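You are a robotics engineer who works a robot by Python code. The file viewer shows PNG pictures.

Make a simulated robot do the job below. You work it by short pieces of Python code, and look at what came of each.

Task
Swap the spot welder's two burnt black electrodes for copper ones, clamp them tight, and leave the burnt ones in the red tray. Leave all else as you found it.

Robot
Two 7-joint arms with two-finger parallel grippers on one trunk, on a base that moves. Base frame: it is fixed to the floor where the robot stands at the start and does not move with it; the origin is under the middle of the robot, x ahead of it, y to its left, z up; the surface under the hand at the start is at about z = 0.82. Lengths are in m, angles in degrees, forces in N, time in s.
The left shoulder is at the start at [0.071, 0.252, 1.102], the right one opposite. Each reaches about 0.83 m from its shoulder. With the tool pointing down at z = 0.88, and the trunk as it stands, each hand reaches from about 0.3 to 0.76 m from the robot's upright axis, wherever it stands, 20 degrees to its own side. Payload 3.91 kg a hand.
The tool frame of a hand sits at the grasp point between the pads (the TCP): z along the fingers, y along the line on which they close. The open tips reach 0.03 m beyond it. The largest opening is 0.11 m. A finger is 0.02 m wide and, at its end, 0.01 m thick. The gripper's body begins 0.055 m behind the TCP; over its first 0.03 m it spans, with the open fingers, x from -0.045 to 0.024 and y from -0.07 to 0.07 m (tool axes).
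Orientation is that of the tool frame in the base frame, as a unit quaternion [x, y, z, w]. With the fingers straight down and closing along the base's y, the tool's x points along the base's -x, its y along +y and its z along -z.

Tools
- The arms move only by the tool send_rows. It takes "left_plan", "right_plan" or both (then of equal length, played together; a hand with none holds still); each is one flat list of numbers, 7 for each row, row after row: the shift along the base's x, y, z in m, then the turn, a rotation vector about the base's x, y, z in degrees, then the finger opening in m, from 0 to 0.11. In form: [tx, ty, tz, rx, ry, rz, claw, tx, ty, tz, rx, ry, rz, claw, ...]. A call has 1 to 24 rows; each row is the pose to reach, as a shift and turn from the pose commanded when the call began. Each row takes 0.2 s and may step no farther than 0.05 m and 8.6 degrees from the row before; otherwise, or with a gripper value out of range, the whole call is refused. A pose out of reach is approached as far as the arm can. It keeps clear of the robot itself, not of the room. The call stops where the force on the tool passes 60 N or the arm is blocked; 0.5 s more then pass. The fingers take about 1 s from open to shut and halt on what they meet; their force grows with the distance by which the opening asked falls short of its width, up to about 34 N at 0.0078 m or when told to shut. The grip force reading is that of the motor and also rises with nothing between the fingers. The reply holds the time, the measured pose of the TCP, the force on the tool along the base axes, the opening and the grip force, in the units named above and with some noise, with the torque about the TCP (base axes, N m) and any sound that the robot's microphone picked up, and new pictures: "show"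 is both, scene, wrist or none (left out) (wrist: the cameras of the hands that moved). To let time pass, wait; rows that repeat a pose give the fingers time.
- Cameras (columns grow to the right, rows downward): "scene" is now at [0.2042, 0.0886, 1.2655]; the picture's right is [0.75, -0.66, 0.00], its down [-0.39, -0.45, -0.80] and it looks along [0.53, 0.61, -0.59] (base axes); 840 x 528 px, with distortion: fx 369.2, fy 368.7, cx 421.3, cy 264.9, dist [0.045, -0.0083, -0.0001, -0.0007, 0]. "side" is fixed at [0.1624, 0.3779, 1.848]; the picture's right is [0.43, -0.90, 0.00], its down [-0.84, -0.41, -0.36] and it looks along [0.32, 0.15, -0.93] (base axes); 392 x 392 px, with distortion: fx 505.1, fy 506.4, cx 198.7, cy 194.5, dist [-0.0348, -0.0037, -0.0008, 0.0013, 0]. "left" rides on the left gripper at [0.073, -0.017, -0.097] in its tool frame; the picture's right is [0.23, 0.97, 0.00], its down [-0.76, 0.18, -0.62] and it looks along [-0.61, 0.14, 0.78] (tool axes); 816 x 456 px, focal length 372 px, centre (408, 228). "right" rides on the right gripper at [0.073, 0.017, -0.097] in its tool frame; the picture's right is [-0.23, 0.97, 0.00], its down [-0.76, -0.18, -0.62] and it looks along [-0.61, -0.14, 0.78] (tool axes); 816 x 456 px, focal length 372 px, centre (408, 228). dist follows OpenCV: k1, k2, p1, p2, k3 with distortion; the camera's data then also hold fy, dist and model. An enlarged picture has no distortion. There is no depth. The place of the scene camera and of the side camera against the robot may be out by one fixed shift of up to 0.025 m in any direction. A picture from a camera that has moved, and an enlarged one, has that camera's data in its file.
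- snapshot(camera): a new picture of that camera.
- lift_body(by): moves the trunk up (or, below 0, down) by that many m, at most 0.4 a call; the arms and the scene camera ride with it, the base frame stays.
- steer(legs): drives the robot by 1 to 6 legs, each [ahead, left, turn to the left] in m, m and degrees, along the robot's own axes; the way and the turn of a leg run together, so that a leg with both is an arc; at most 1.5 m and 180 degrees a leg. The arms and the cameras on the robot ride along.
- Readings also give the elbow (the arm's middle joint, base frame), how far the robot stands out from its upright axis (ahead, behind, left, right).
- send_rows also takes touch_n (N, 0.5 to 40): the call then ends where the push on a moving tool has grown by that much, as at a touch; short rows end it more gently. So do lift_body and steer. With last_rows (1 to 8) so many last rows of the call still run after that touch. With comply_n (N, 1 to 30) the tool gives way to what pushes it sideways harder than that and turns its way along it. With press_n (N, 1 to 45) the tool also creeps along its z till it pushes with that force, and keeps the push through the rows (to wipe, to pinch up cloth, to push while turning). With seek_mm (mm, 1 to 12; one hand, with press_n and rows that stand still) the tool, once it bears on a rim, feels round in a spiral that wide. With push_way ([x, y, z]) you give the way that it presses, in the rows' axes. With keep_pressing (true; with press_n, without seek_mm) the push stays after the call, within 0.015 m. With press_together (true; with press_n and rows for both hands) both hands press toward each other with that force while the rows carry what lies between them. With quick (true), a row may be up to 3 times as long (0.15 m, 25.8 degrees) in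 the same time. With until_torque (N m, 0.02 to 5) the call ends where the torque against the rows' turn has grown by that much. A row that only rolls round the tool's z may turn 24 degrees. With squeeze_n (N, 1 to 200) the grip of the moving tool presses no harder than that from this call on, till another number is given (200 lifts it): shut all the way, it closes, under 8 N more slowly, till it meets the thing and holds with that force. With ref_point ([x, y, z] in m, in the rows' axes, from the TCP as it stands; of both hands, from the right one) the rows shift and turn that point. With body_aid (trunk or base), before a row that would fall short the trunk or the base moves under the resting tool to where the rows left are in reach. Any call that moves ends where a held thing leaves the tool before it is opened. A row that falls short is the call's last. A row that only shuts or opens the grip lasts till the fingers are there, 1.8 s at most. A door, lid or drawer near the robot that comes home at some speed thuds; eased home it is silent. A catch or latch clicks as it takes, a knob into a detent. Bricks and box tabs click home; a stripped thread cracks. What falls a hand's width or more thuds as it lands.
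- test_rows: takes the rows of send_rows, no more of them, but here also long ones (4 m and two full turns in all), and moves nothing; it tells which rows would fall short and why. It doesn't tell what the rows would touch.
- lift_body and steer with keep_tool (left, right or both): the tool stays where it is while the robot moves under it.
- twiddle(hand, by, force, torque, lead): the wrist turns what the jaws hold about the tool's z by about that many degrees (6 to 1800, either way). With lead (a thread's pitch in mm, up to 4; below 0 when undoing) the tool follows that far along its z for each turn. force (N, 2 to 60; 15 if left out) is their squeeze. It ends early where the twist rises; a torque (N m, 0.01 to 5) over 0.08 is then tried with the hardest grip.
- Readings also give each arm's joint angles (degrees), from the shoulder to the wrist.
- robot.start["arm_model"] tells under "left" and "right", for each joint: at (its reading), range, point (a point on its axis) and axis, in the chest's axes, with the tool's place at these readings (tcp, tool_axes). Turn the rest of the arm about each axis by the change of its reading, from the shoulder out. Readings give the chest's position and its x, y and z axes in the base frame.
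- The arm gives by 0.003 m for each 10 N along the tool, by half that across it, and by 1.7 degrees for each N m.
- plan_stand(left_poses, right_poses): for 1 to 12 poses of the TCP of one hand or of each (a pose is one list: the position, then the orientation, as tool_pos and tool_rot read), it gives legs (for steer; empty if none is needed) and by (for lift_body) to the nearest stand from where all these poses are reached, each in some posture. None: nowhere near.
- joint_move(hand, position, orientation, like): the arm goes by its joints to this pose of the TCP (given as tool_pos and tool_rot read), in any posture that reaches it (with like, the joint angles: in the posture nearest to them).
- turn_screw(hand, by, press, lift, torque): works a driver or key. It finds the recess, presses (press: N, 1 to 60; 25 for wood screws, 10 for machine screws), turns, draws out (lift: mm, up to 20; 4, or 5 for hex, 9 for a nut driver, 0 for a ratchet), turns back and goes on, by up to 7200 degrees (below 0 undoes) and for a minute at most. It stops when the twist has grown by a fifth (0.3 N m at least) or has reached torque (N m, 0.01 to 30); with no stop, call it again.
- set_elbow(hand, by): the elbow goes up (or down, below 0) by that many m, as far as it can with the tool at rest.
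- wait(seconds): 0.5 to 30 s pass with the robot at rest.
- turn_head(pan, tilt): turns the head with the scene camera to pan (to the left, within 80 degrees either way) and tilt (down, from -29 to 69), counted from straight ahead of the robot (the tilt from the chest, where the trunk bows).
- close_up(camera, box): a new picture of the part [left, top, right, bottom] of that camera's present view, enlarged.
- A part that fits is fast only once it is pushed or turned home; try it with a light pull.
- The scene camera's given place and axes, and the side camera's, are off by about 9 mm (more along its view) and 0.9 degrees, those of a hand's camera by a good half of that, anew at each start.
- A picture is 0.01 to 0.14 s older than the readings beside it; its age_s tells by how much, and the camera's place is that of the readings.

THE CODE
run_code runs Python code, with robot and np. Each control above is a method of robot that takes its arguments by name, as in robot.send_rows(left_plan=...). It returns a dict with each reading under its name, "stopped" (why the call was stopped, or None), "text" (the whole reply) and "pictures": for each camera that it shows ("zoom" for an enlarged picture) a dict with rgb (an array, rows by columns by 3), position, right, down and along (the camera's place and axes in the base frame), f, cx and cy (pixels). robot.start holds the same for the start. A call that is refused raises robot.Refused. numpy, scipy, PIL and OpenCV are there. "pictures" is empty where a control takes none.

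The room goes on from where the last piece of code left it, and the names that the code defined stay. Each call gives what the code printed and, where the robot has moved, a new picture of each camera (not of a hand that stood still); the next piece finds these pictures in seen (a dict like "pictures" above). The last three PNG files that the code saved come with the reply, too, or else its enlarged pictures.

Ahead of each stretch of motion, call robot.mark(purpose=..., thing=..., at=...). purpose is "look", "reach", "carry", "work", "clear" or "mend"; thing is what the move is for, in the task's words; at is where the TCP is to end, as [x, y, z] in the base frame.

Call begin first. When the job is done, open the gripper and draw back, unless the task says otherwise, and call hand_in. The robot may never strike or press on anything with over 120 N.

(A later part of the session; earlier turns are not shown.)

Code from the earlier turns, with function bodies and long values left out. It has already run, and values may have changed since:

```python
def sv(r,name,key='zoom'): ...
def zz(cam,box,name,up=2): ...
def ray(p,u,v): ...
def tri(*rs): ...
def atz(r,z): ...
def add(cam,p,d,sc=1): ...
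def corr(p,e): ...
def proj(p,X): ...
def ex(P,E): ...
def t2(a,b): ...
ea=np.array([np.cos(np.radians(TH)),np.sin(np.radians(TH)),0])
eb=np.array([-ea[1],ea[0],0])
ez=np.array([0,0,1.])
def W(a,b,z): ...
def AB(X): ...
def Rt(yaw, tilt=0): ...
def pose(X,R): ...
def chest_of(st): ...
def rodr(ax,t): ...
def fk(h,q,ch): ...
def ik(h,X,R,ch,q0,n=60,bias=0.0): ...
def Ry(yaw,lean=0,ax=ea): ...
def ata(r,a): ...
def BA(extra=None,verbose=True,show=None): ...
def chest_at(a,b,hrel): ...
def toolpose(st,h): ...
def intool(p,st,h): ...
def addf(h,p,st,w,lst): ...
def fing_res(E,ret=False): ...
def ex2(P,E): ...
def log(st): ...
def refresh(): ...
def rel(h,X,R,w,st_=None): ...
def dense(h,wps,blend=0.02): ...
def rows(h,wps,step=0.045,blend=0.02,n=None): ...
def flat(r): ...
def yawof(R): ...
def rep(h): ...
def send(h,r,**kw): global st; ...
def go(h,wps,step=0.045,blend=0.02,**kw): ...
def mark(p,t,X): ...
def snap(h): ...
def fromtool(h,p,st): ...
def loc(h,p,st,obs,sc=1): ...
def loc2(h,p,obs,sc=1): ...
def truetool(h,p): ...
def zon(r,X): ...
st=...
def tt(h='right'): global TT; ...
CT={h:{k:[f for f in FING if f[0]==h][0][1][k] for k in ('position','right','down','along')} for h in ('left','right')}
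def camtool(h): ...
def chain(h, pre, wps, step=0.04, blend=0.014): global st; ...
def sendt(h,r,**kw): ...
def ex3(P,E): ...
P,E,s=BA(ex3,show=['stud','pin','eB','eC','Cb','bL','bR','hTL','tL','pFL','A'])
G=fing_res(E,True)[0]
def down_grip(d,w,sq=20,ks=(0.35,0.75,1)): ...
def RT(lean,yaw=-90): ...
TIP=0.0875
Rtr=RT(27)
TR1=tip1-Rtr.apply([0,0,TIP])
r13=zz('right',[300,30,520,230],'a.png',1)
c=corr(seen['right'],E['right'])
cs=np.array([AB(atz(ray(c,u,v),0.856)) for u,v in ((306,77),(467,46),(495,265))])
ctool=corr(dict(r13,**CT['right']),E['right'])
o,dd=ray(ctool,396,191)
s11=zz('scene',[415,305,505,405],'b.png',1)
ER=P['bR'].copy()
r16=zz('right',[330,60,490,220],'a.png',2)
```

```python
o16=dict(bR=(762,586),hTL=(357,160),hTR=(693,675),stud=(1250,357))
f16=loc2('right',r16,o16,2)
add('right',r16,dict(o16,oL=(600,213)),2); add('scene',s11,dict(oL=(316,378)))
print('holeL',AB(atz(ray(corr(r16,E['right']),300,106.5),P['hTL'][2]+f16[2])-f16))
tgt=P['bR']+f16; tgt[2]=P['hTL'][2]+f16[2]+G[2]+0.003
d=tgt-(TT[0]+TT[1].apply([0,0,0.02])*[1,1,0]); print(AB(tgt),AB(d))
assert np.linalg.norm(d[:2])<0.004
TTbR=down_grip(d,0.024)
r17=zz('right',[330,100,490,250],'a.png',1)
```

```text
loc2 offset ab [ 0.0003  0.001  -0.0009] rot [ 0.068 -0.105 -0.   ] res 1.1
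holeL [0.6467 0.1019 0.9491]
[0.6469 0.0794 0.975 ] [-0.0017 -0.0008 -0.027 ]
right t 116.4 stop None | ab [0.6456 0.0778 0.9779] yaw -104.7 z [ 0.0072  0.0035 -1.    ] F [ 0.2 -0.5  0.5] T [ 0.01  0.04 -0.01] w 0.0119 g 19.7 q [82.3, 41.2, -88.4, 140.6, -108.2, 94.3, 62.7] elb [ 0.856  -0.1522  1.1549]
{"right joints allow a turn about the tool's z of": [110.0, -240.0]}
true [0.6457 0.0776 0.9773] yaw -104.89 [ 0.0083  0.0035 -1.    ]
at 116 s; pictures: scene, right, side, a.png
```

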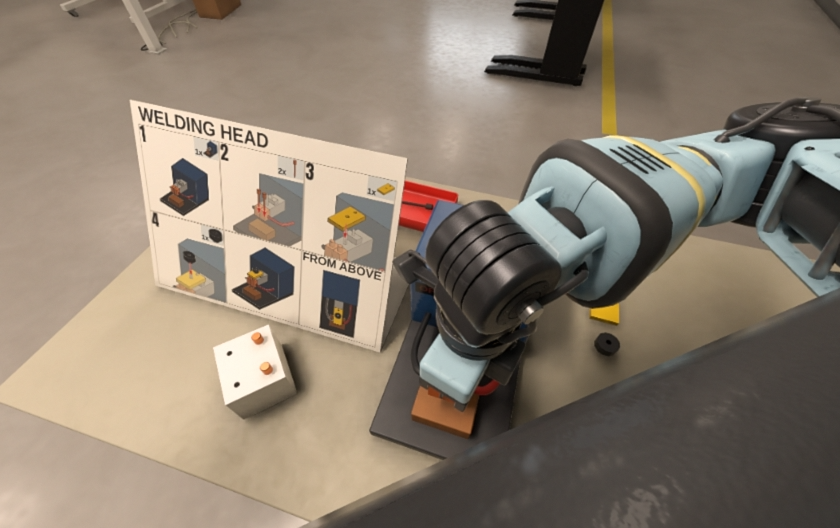

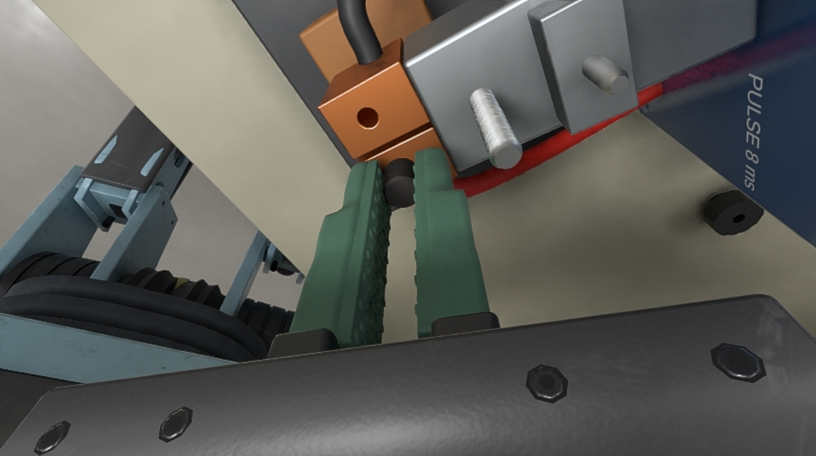

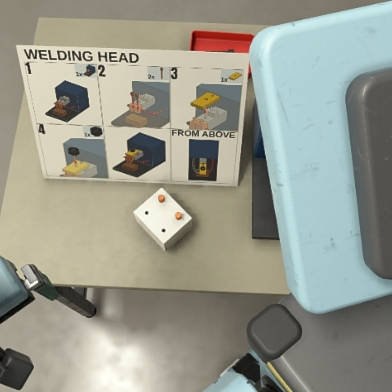

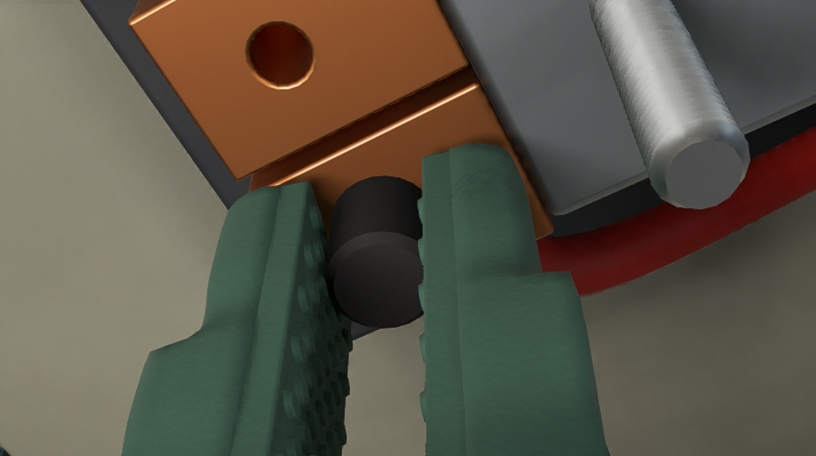

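```python
t,R=toolpose(st,'right')
TR2=W(1.017,0.282,0.834)-Rtr.apply([0,0,TIP+0.001])
mark('carry','right burnt electrode',TR2)
pre=[[0,0,z,0,0,0,0] for z in (0.008,0.03,0.06)]
r=chain('right',pre,[(t+0.145*ez,R,0),(W(0.85,0.10,1.125),RT(5,-95),0),(W(1.005,0.165,1.10),RT(20),0),(TR2+0.08*ez,Rtr,0),(TR2,Rtr,0)],step=0.046,blend=0.02)
sendt('right',r); tt(); tp=AB(TT[0]+TT[1].apply([0,0,TIP])); print('tip',tp)
if not st['stopped'] and st['right_gripper_width']>0.01 and np.linalg.norm(tp-[1.017,0.282,0.834])<0.008:
    mark('clear','right burnt electrode',TR2)
    send('right',[[0,0,0,0,0,0,0.024]])
r18=zz('right',[250,0,550,340],'a.png',1)
s12=zz('scene',[415,305,505,405],'b.png',1)
```

```text
right t 120.8 stop None | ab [1.0166 0.2414 0.9134] yaw -90.6 z [-0.0033  0.4489 -0.8936] F [-0.8  0.4 -0.2] T [-0.01 -0.02  0.01] w 0.0118 g 19.0 q [78.5, 30.0, -71.5, 52.1, -94.3, 60.3, -35.1] elb [ 0.8392 -0.0938  1.1336]
{"right joints allow a turn about the tool's z of": [210.0, -130.0]}
true [1.0176 0.2436 0.9142] yaw -90.58 [-0.002   0.4504 -0.8928]
tip [1.0175 0.283  0.836 ]
right t 121.4 stop None | ab [1.0164 0.2416 0.9136] yaw -90.6 z [-0.0033  0.4489 -0.8936] F [ 0.6 -0.4  0.6] T [-0.   -0.03 -0.01] w 0.0236 g 0.1 q [78.5, 30.0, -71.5, 52.1, -94.3, 60.3, -35.1] elb [ 0.8378 -0.0928  1.1317]
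{'left_mean force': [-0.05, -0.12, 0.32], 'right_mean force': [-0.21, 0.46, -0.19], "right joints allow a turn about the tool's z of": [210.0, -130.0]}
at 122 s; pictures: scene, right, side, a.png, b.png
```

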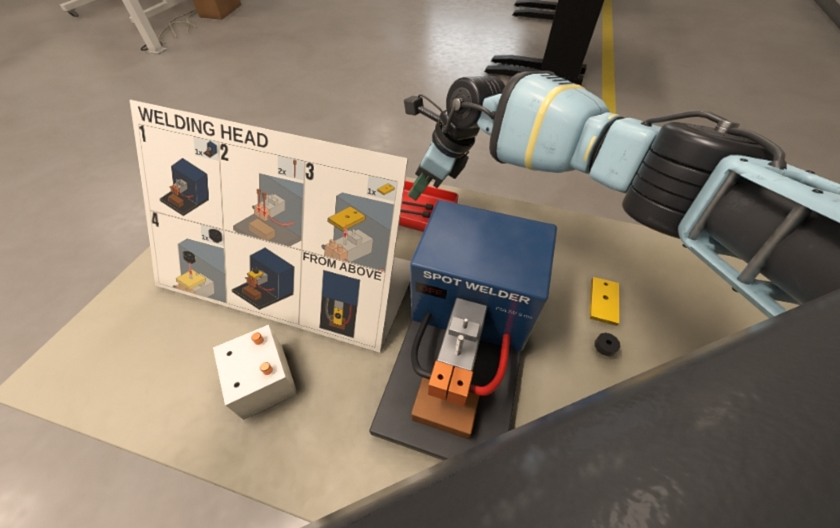

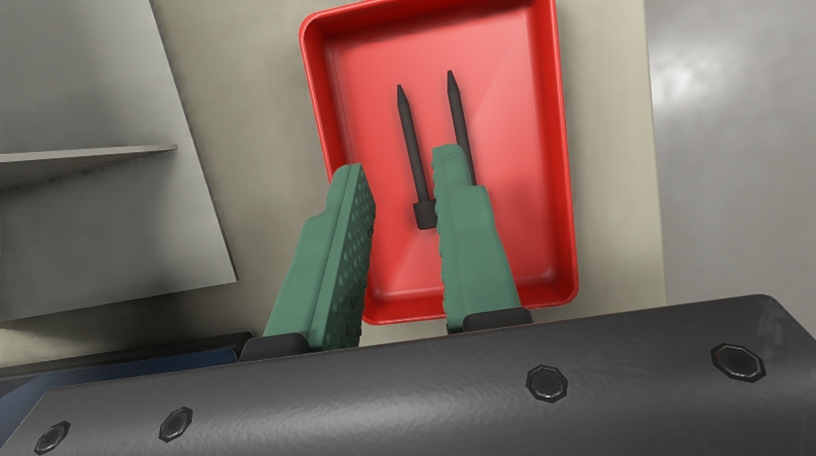

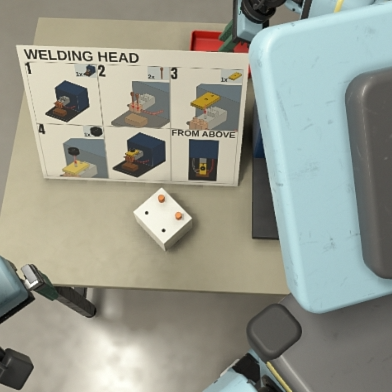

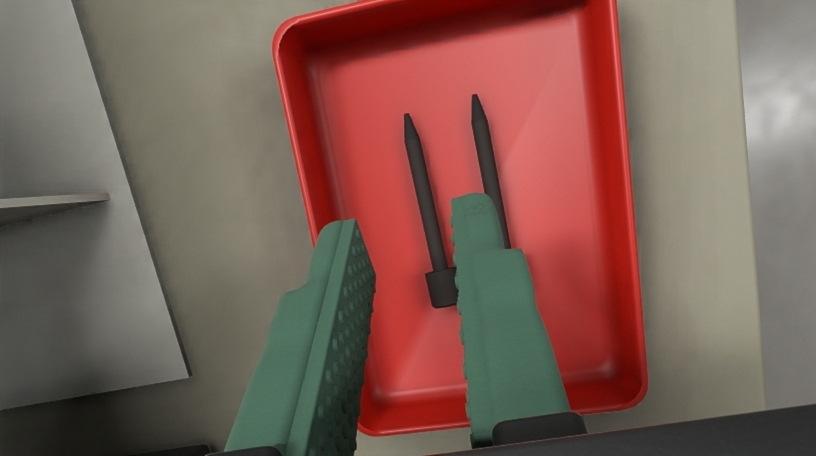

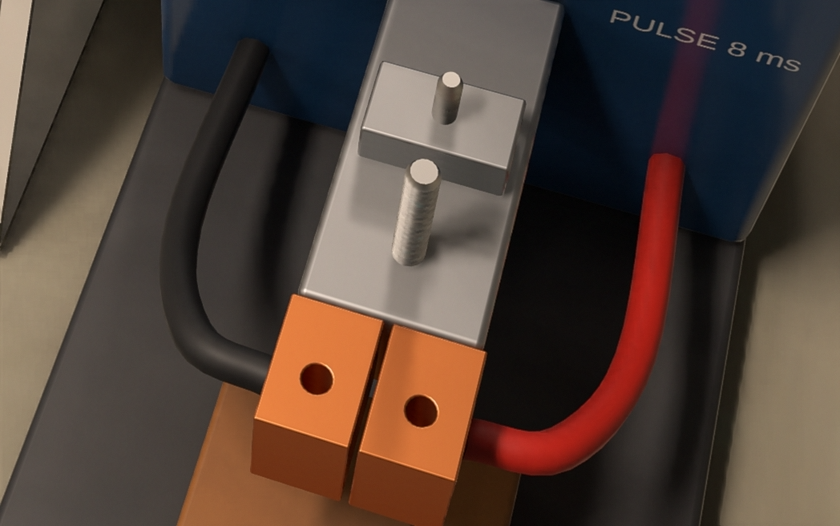

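```python
EC=P['eC'].copy(); EC[2]=P['A'][2]+G[2]+0.003
mark('reach','first copper electrode',EC)
go('right',[(W(1.005,0.185,1.05),RT(18),0.024),(W(0.88,0.10,1.085),RT(4,-96),0.024),(W(0.72,0.14,1.08),Ry(-100),0.024),(W(0.6095,0.325,1.01),Ry(-100),0.024),(EC+0.035*ez,Ry(-100),0.024)],step=0.046,blend=0.018)
tt(); r19=zz('right',[300,30,520,210],'a.png',2)
print({n:(2*proj(corr(r19,E['right']),P[n])).round() for n in ('eC','eB','hD','hA','C','D','B')})
```

```text
right t 125.9 stop None | ab [0.6095 0.3302 0.9491] yaw -99.9 z [ 0.0026  0.0037 -1.    ] F [-1.1 -0.7  0.1] T [-0.02 -0.01  0.02] w 0.0236 g 0.1 q [85.4, 1.0, -89.2, 86.8, -106.5, 89.5, 45.0] elb [0.7672 0.0619 1.1519]
{"right joints allow a turn about the tool's z of": [140.0, -210.0]}
true [0.6113 0.3315 0.9495] yaw -99.87 [ 0.0028  0.0032 -1.    ]
{'eC': array([768., 629.]), 'eB': array([1033.,  -13.]), 'hD': array([318., 389.]), 'hA': array([ 471., -296.]), 'C': array([874., 795.]), 'D': array([ 67., 527.]), 'B': array([1375., -256.])}
at 126 s; pictures: scene, right, side, a.png
```

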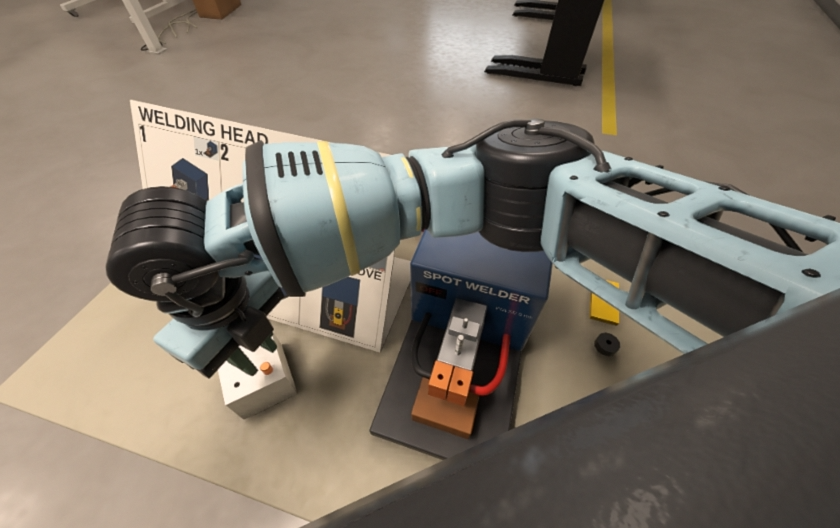

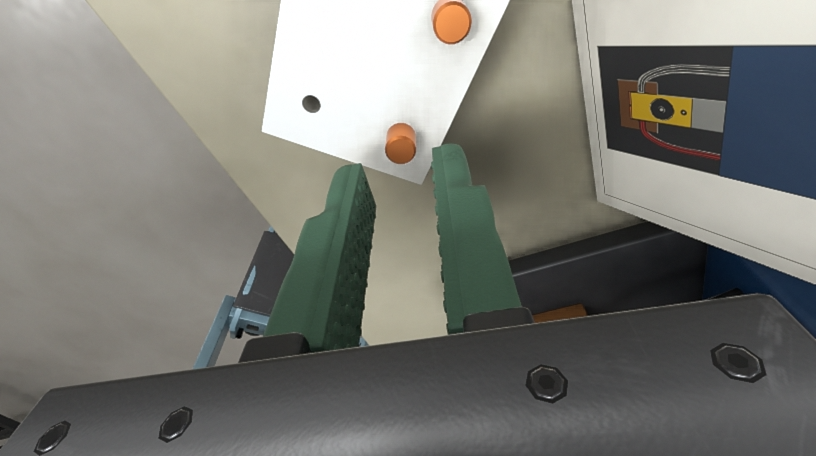

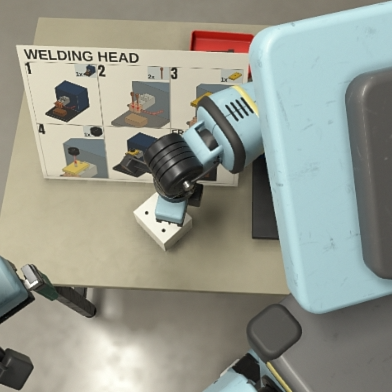

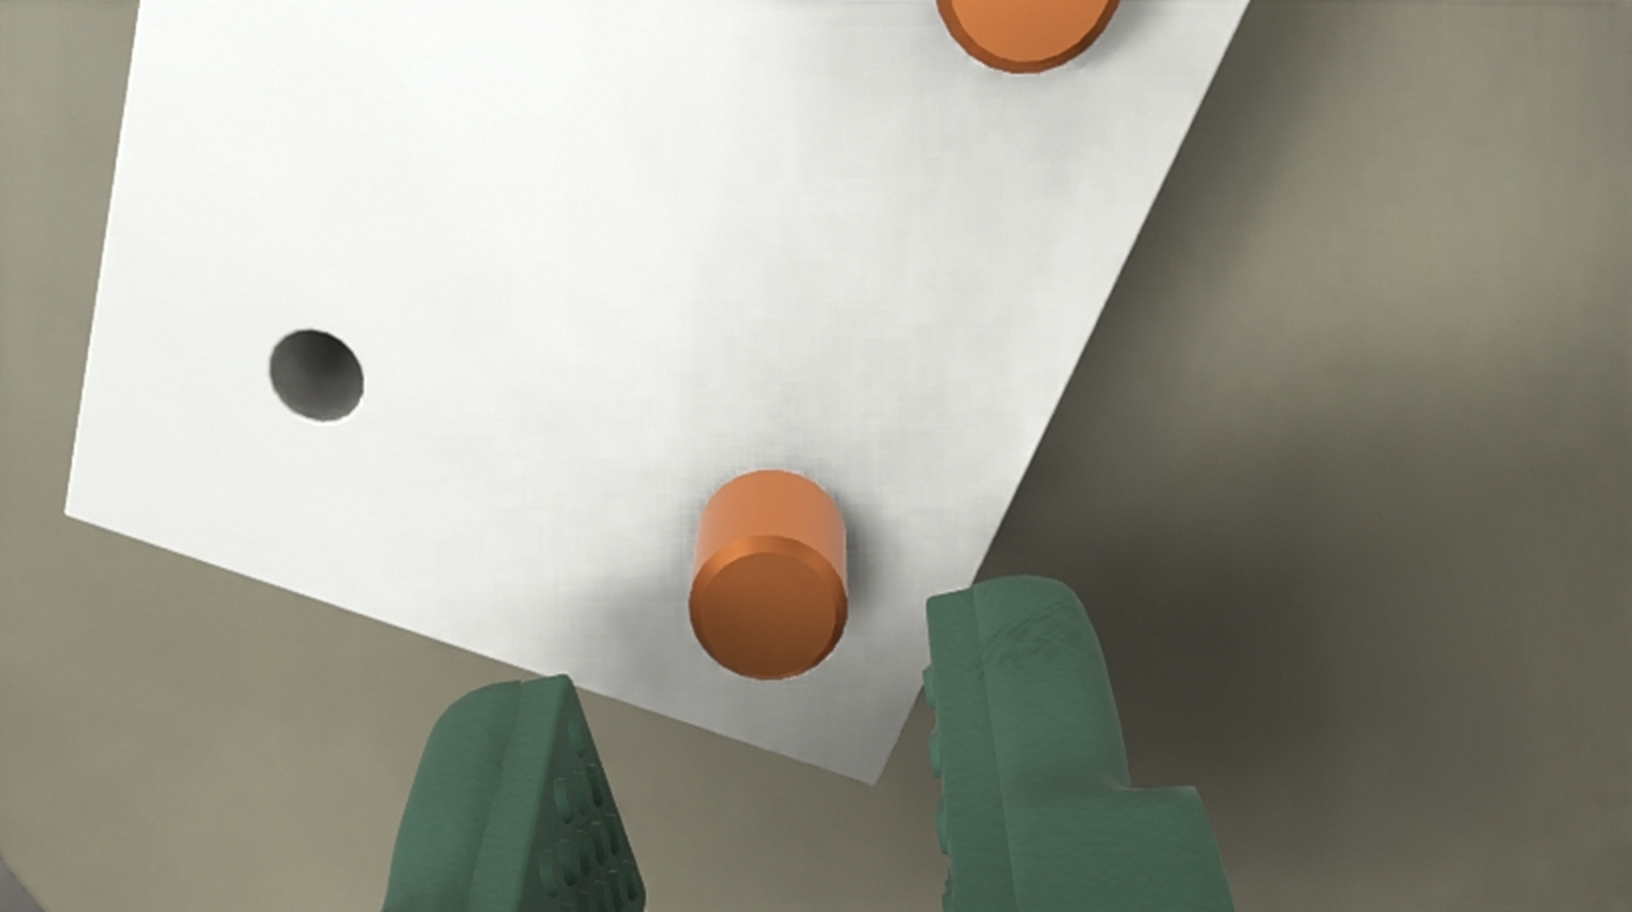

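```python
o19=dict(eC=(768,613),hD=(317,375),C=(874,785),D=(65,514))
f19=loc2('right',r19,o19,2); add('right',r19,o19,2)
tgt=P['eC']+f19; tgt[2]=P['A'][2]+f19[2]+G[2]+0.003
d=tgt-(TT[0]+TT[1].apply([0,0,0.02])*[1,1,0]); print(AB(tgt),AB(d)); d[:2]*=0.7
assert np.linalg.norm(d[:2])<0.004
TTeC=down_grip(d,0.024,sq=25)
r20=zz('right',[330,100,490,250],'a.png',1)
```

```text
loc2 offset ab [ 0.0004  0.001  -0.0004] rot [-0.0392  0.0037  0.0102] res 0.8
[0.6099 0.3315 0.9149] [-0.0014 -0.0001 -0.0346]
right t 128.0 stop None | ab [0.608  0.329  0.9139] yaw -99.9 z [-0.0002  0.0045 -1.    ] F [-0.   0.2  0. ] T [-0.03 -0.02 -0.03] w 0.0118 g 20.7 q [82.5, 0.6, -91.6, 84.6, -109.1, 86.3, 44.0] elb [0.7571 0.0581 1.1325]
{"right joints allow a turn about the tool's z of": [150.0, -210.0]}
true [0.6094 0.3301 0.916 ] yaw -99.89 [ 0.0009  0.0038 -1.    ]
at 128 s; pictures: scene, right, side, a.png
```

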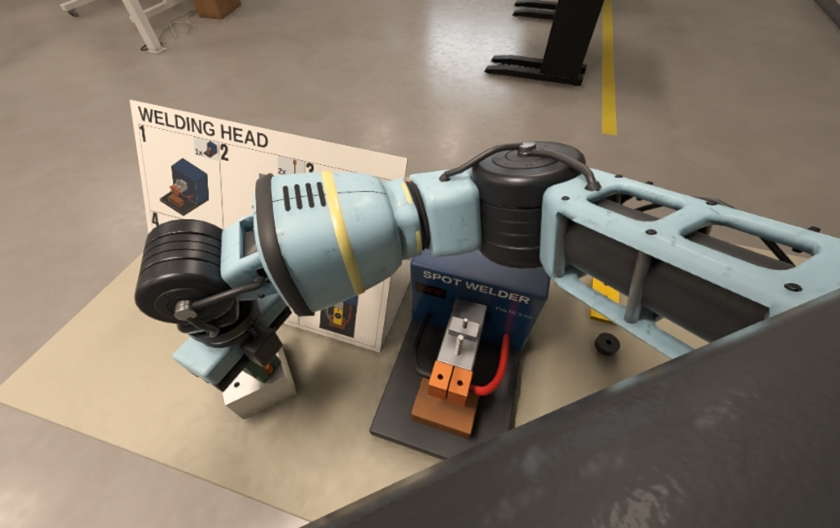

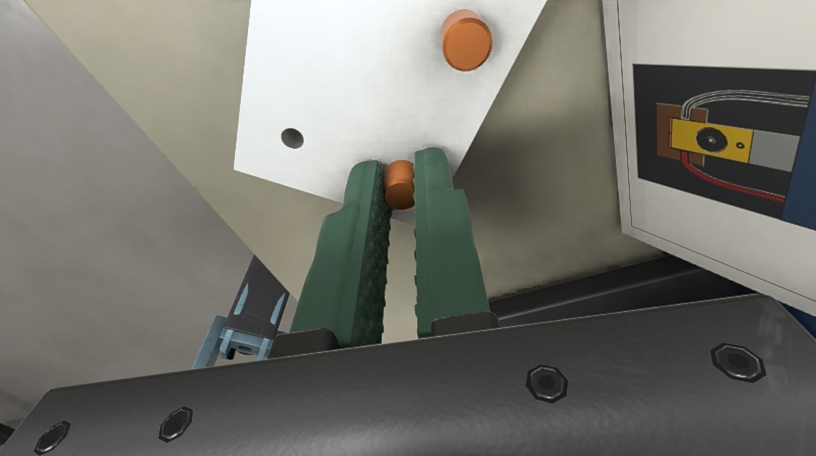

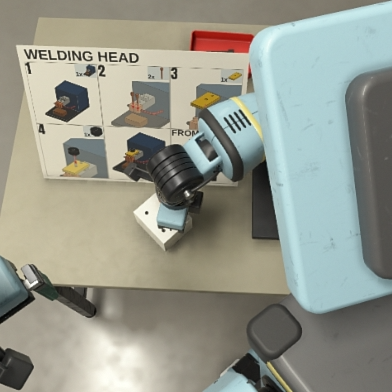

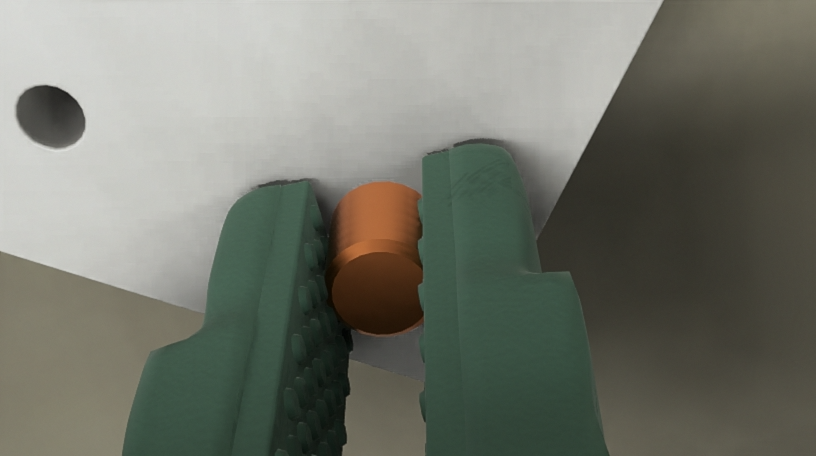

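```python
t,R=toolpose(st,'right')
HR=W(0.6466,0.0781,0.9491); HL=W(0.6467,0.1020,0.9491)
mark('carry','first copper electrode',HR+0.0275*ez)
pre=[[0,0,z,0,0,0,0] for z in (0.006,0.02,0.04,0.065)]
hov=HR+(TIP+0.009)*ez-0.001*(ea+eb)
r=chain('right',pre,[(t+0.10*ez,R,0),(W(0.625,0.22,1.075),Ry(-100),0),(hov+0.025*ez,Ry(-100),0),(hov,Ry(-100),0)],step=0.04,blend=0.012)
sendt('right',r); tt()
r21=zz('right',[350,40,470,150],'a.png',2)
s13=zz('scene',[415,320,505,405],'b.png',1)
```

```text
right t 131.5 stop None | ab [0.6467 0.0784 1.0449] yaw -99.9 z [ 0.0045  0.0002 -1.    ] F [-0.8 -0.9 -0.5] T [ 0.03 -0.   -0.02] w 0.0118 g 20.1 q [92.1, 40.7, -82.0, 142.3, -93.3, 97.0, 60.1] elb [ 0.8604 -0.1423  1.203 ]
{"right joints allow a turn about the tool's z of": [110.0, -230.0]}
true [0.6474 0.0783 1.0457] yaw -99.87 [ 0.0039 -0.0014 -1.    ]
at 131 s; pictures: scene, right, side, a.png, b.png
```

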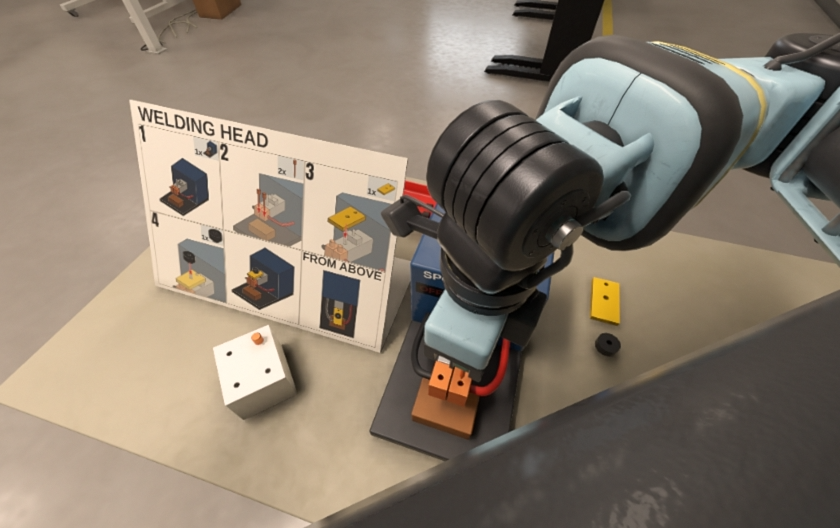

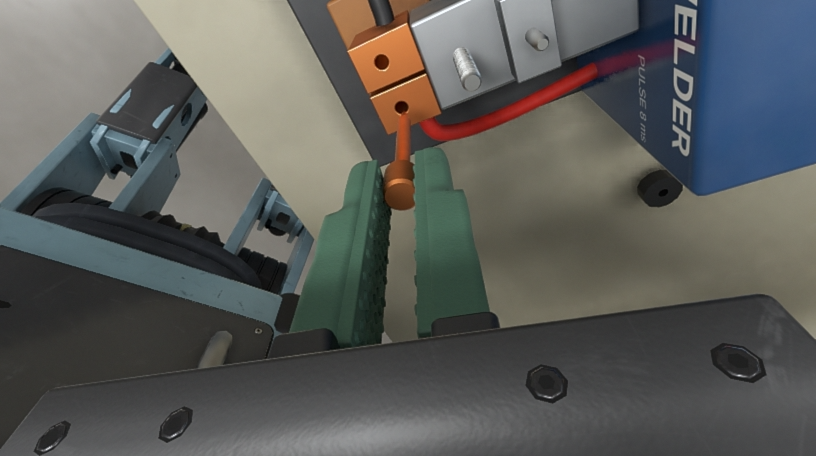

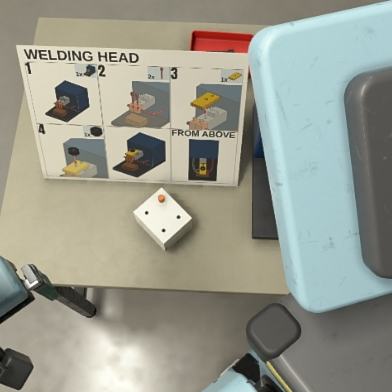

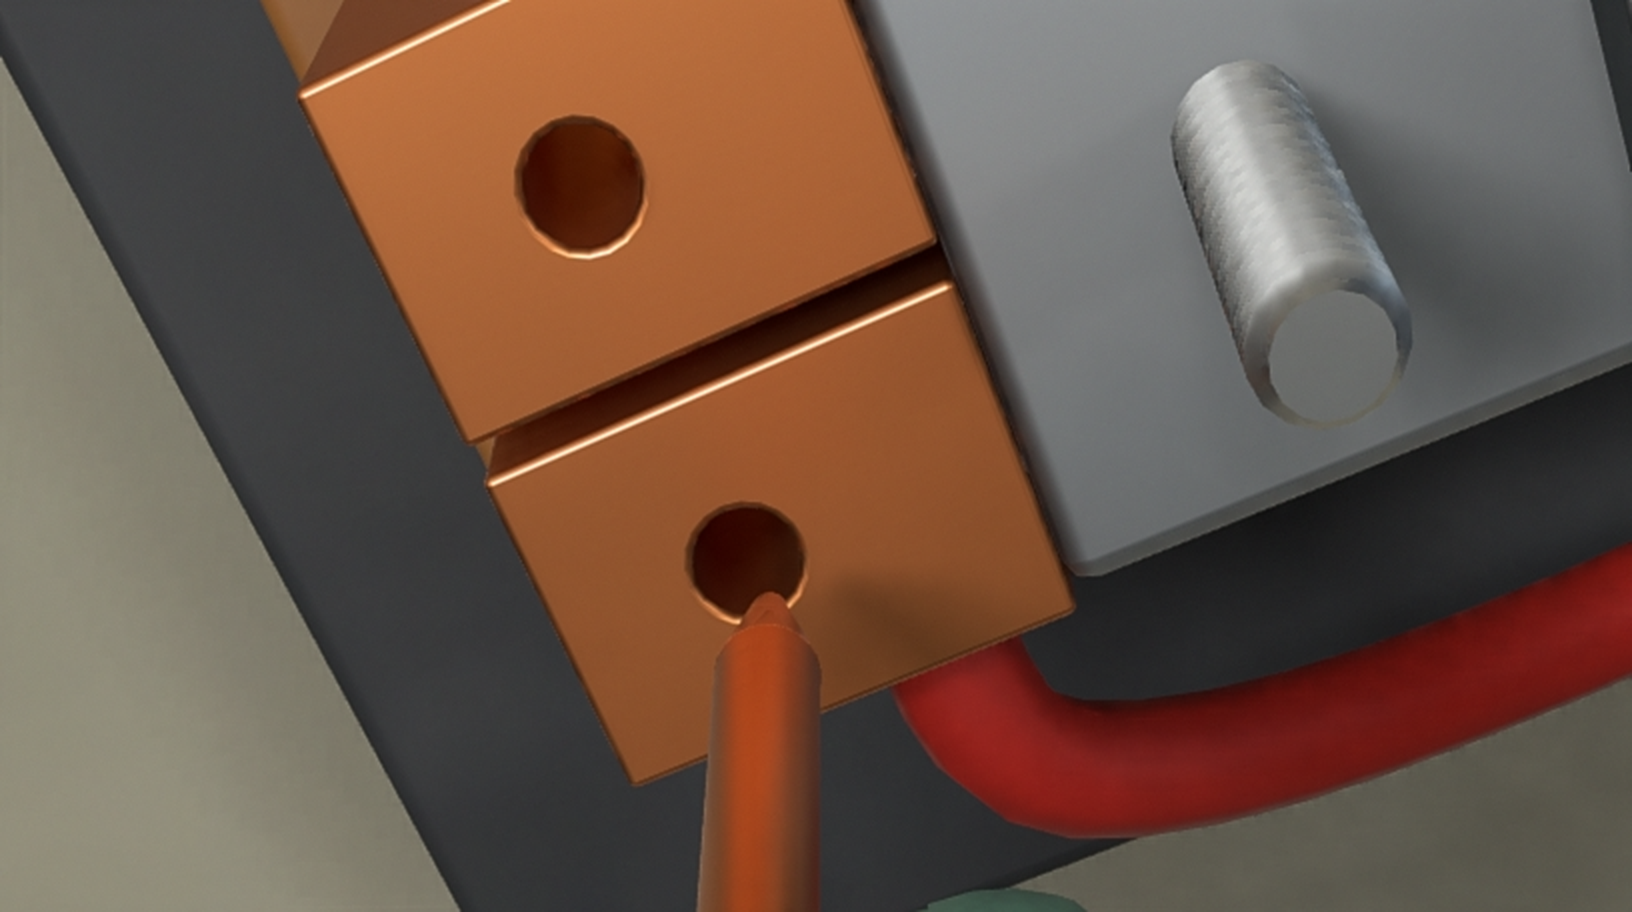

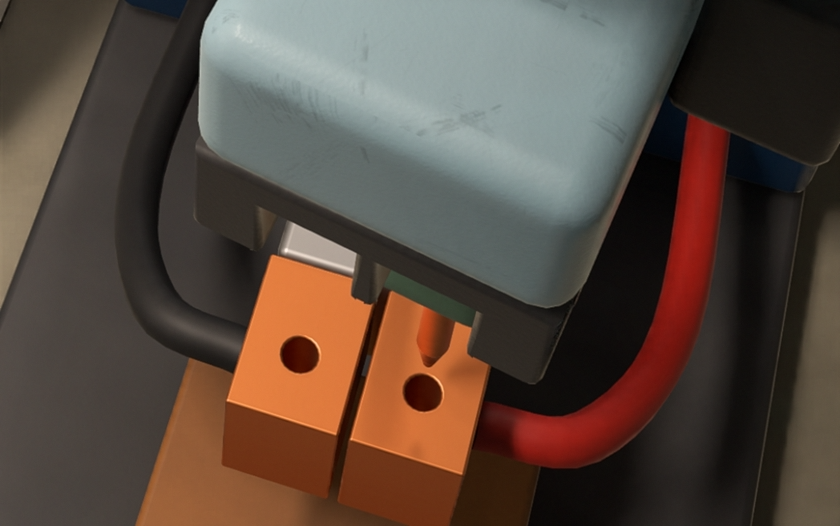

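```python
def reltri(ph,ps,tip_h,tip_s,hole_h,hole_s):
    a,b=corr(ph,E['right']),corr(ps,E['scene'])
    X1,e1=tri(ray(a,*np.array(tip_h)/2),ray(b,*tip_s)); X2,e2=tri(ray(a,*np.array(hole_h)/2),ray(b,*hole_s))
    print('tip',AB(X1),np.round(e1,4),'hole',AB(X2),np.round(e2,4),'diff',AB(X2-X1)); return X2-X1
dd=reltri(r21,s13,(770,607),(429,362),(747,563),(423,392))
```

```text
tip [0.6477 0.0783 0.96  ] [0.0003 0.0003] hole [0.6458 0.078  0.9501] [0.0002 0.0002] diff [-0.0019 -0.0003 -0.0099]
at 131 s; pictures: none, as the robot has not moved
```

```python
sh=dd*[0.8,0.8,0]
mark('carry','first copper electrode',HR+0.0275*ez)
r=[list(sh-z*ez)+[0,0,0,0] for z in (0.004,0.01,0.016,0.024,0.034,0.044,0.054,0.062,0.066,0.0685,0.0705)]
send('right',r,touch_n=5); tt()
r22=zz('right',[330,100,490,250],'a.png',1)
```

```text
right t 134.9 stop None | ab [0.6448 0.0759 0.9767] yaw -99.9 z [ 0.0045  0.0002 -1.    ] F [0.9 0.1 0. ] T [ 0.03  0.01 -0.01] w 0.0118 g 20.8 q [84.1, 41.1, -90.6, 140.4, -107.8, 92.6, 58.1] elb [ 0.8537 -0.1506  1.162 ]
{"right joints allow a turn about the tool's z of": [120.0, -230.0]}
true [0.6461 0.0772 0.9755] yaw -99.88 [ 0.0055  0.0007 -1.    ]
at 135 s; pictures: scene, right, side, a.png
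```

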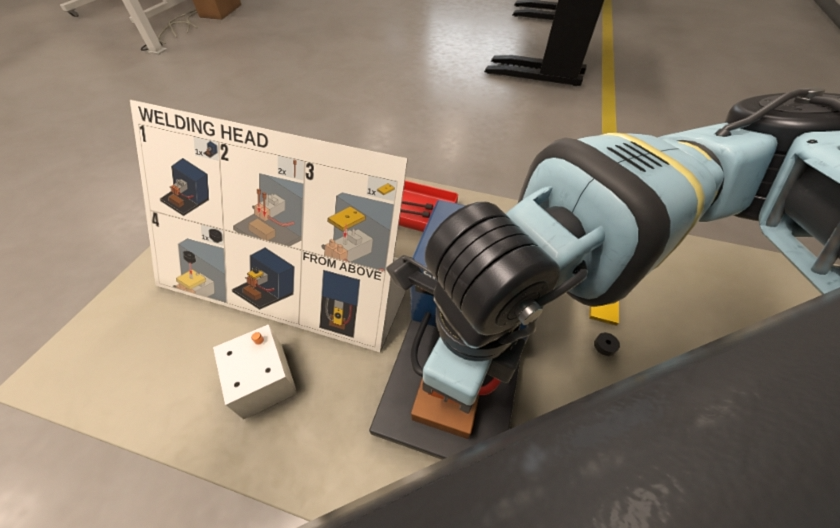

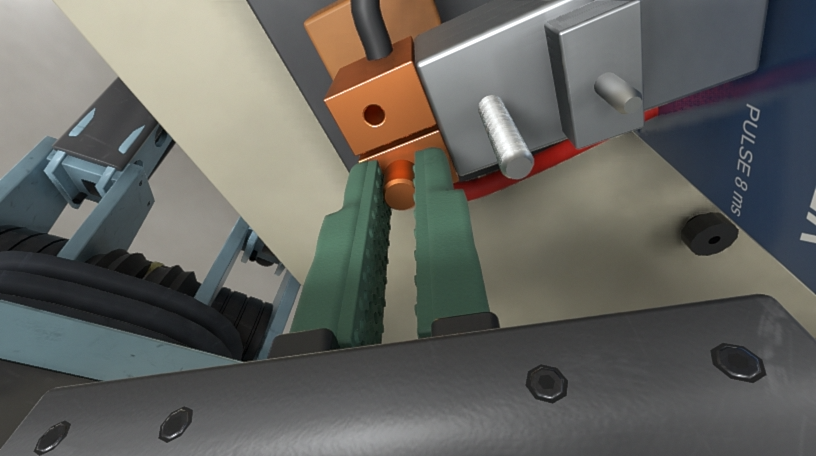

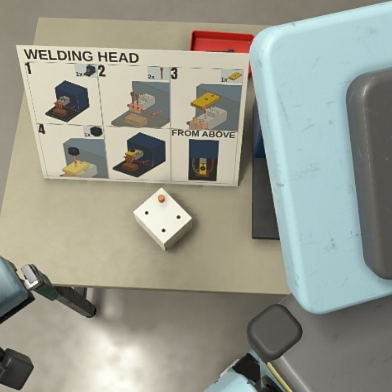

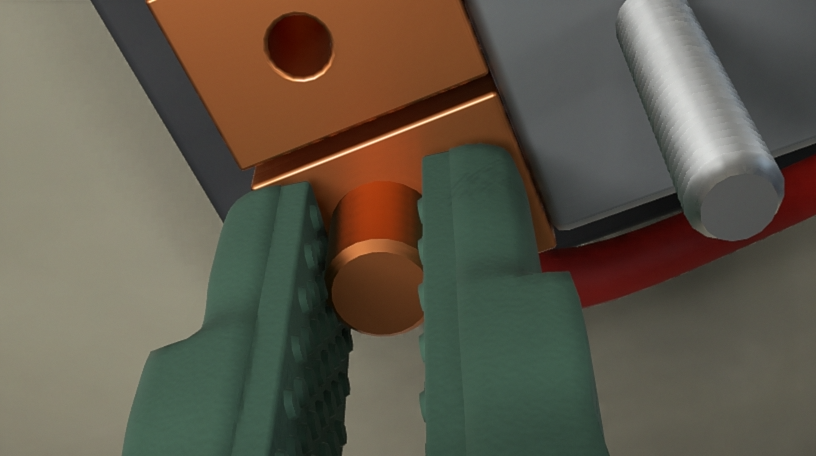

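```python
t,R=toolpose(st,'right')
mark('clear','first copper electrode',t)
send('right',[[0,0,0,0,0,0,0.024]])
t,R=toolpose(st,'right')
EB=P['eB'].copy(); EB[2]=P['A'][2]+G[2]+0.003
mark('reach','second copper electrode',EB)
go('right',[(t+0.05*ez,R,0.024),(W(0.644,0.20,1.04),Ry(-90),0.024),(W(0.6434,0.36,0.995),Ry(-80),0.024),(EB+0.035*ez-0.001*ea,Ry(-80),0.024)],step=0.042,blend=0.012)
tt(); r23=zz('right',[300,60,520,240],'a.png',2)
print({n:(2*proj(corr(r23,E['right']),P[n])).round() for n in ('eB','hD','hA','C','A','B')})
s14=zz('scene',[415,305,505,405],'b.png',1)
```

```text
right t 135.7 stop None | ab [0.6448 0.0759 0.9767] yaw -99.9 z [ 0.0045  0.0002 -1.    ] F [ 0.3 -0.3  0.2] T [ 0.01  0.02 -0.01] w 0.024 g 0.0 q [84.1, 41.2, -90.6, 140.4, -107.8, 92.6, 58.1] elb [ 0.8537 -0.1506  1.162 ]
{'left_mean force': [-0.11, 0.32, 0.01], 'right_mean force': [-0.05, 0.02, -0.11], "right joints allow a turn about the tool's z of": [120.0, -230.0]}
right t 138.4 stop None | ab [0.6426 0.3702 0.9505] yaw -80.1 z [ 0.0022 -0.0059 -1.    ] F [-0.5 -0.1 -0.3] T [0.01 0.01 0.01] w 0.024 g 0.1 q [88.6, -3.2, -90.4, 72.6, -102.6, 86.6, 15.7] elb [0.7499 0.0808 1.1689]
{"right joints allow a turn about the tool's z of": [160.0, -180.0]}
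true [0.6442 0.3706 0.9512] yaw -80.18 [-0.     -0.0049 -1.    ]
{'eB': array([790., 491.]), 'hD': array([113., 528.]), 'hA': array([410., 109.]), 'C': array([503., 953.]), 'A': array([ 352., -273.]), 'B': array([1093.,  376.])}
at 138 s; pictures: scene, right, side, a.png, b.png
```

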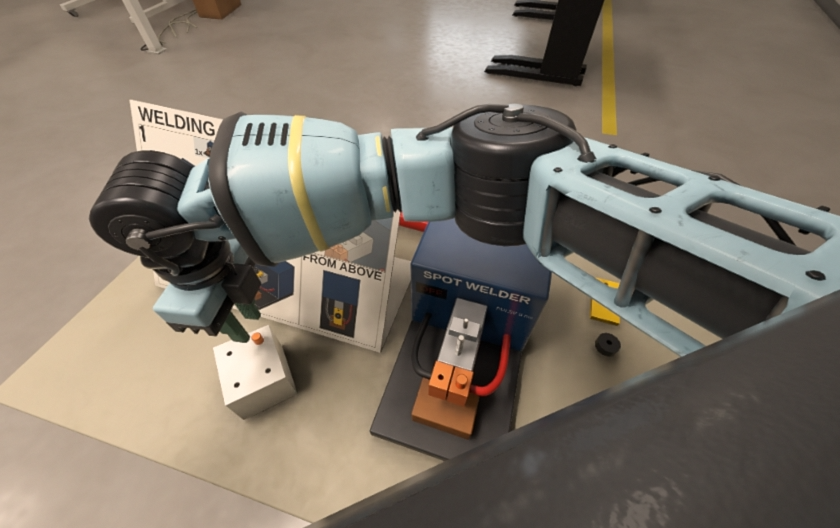

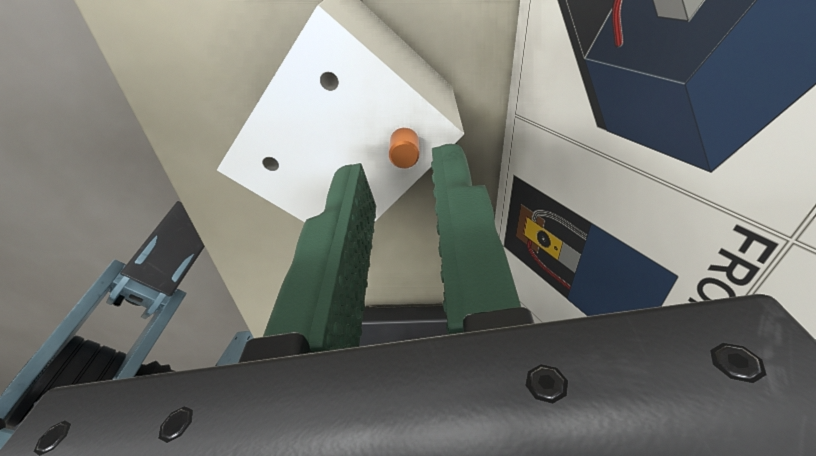

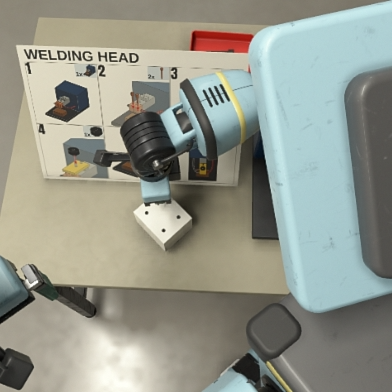

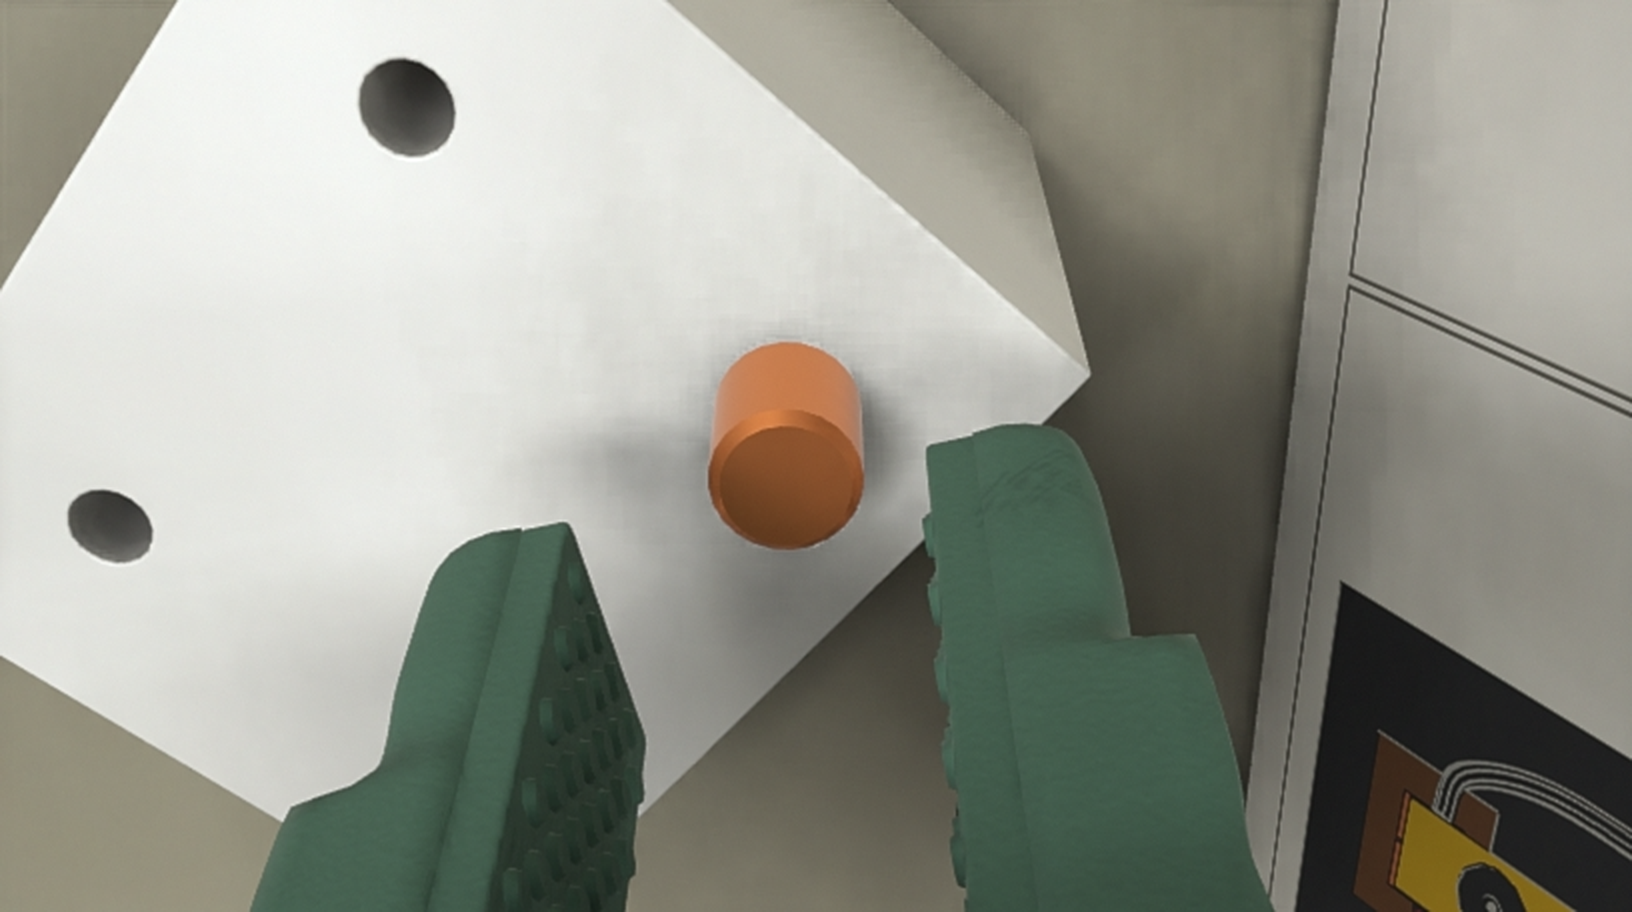

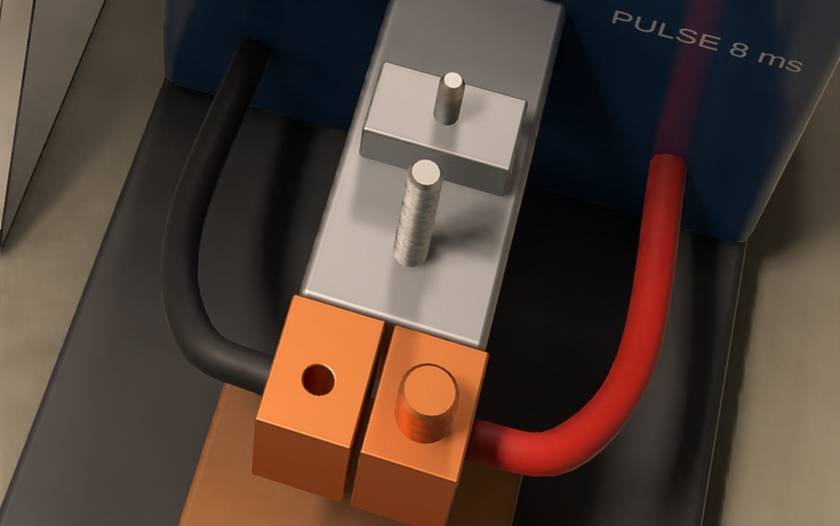

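```python
o23=dict(eB=(786,487),hD=(110,526),hA=(407,107),B=(1091,374))
f23=loc2('right',r23,o23,2)
tgt=P['eB']+f23; tgt[2]=P['A'][2]+f23[2]+G[2]+0.003
d=tgt-(TT[0]+TT[1].apply([0,0,0.02])*[1,1,0]); print(AB(tgt),AB(d)); d[:2]*=0.75
assert np.linalg.norm(d[:2])<0.005
TTeB=down_grip(d,0.024,sq=25)
r24=zz('right',[330,100,490,250],'a.png',1)
```

```text
loc2 offset ab [-0.0003  0.0002 -0.0001] rot [-0.0033 -0.0101  0.0038] res 0.5
[0.6442 0.3666 0.9152] [-0.     -0.0039 -0.036 ]
right t 140.3 stop None | ab [0.6442 0.3661 0.9153] yaw -80.1 z [ 0.0022 -0.0059 -1.    ] F [ 0.   0.1 -0.6] T [0.01 0.03 0.04] w 0.0119 g 20.1 q [85.4, -3.1, -92.7, 71.2, -104.9, 83.4, 15.1] elb [0.7477 0.0786 1.1477]
{"right joints allow a turn about the tool's z of": [160.0, -180.0]}
true [0.6434 0.3674 0.9137] yaw -80.17 [ 0.002  -0.0036 -1.    ]
at 140 s; pictures: scene, right, side, a.png
```

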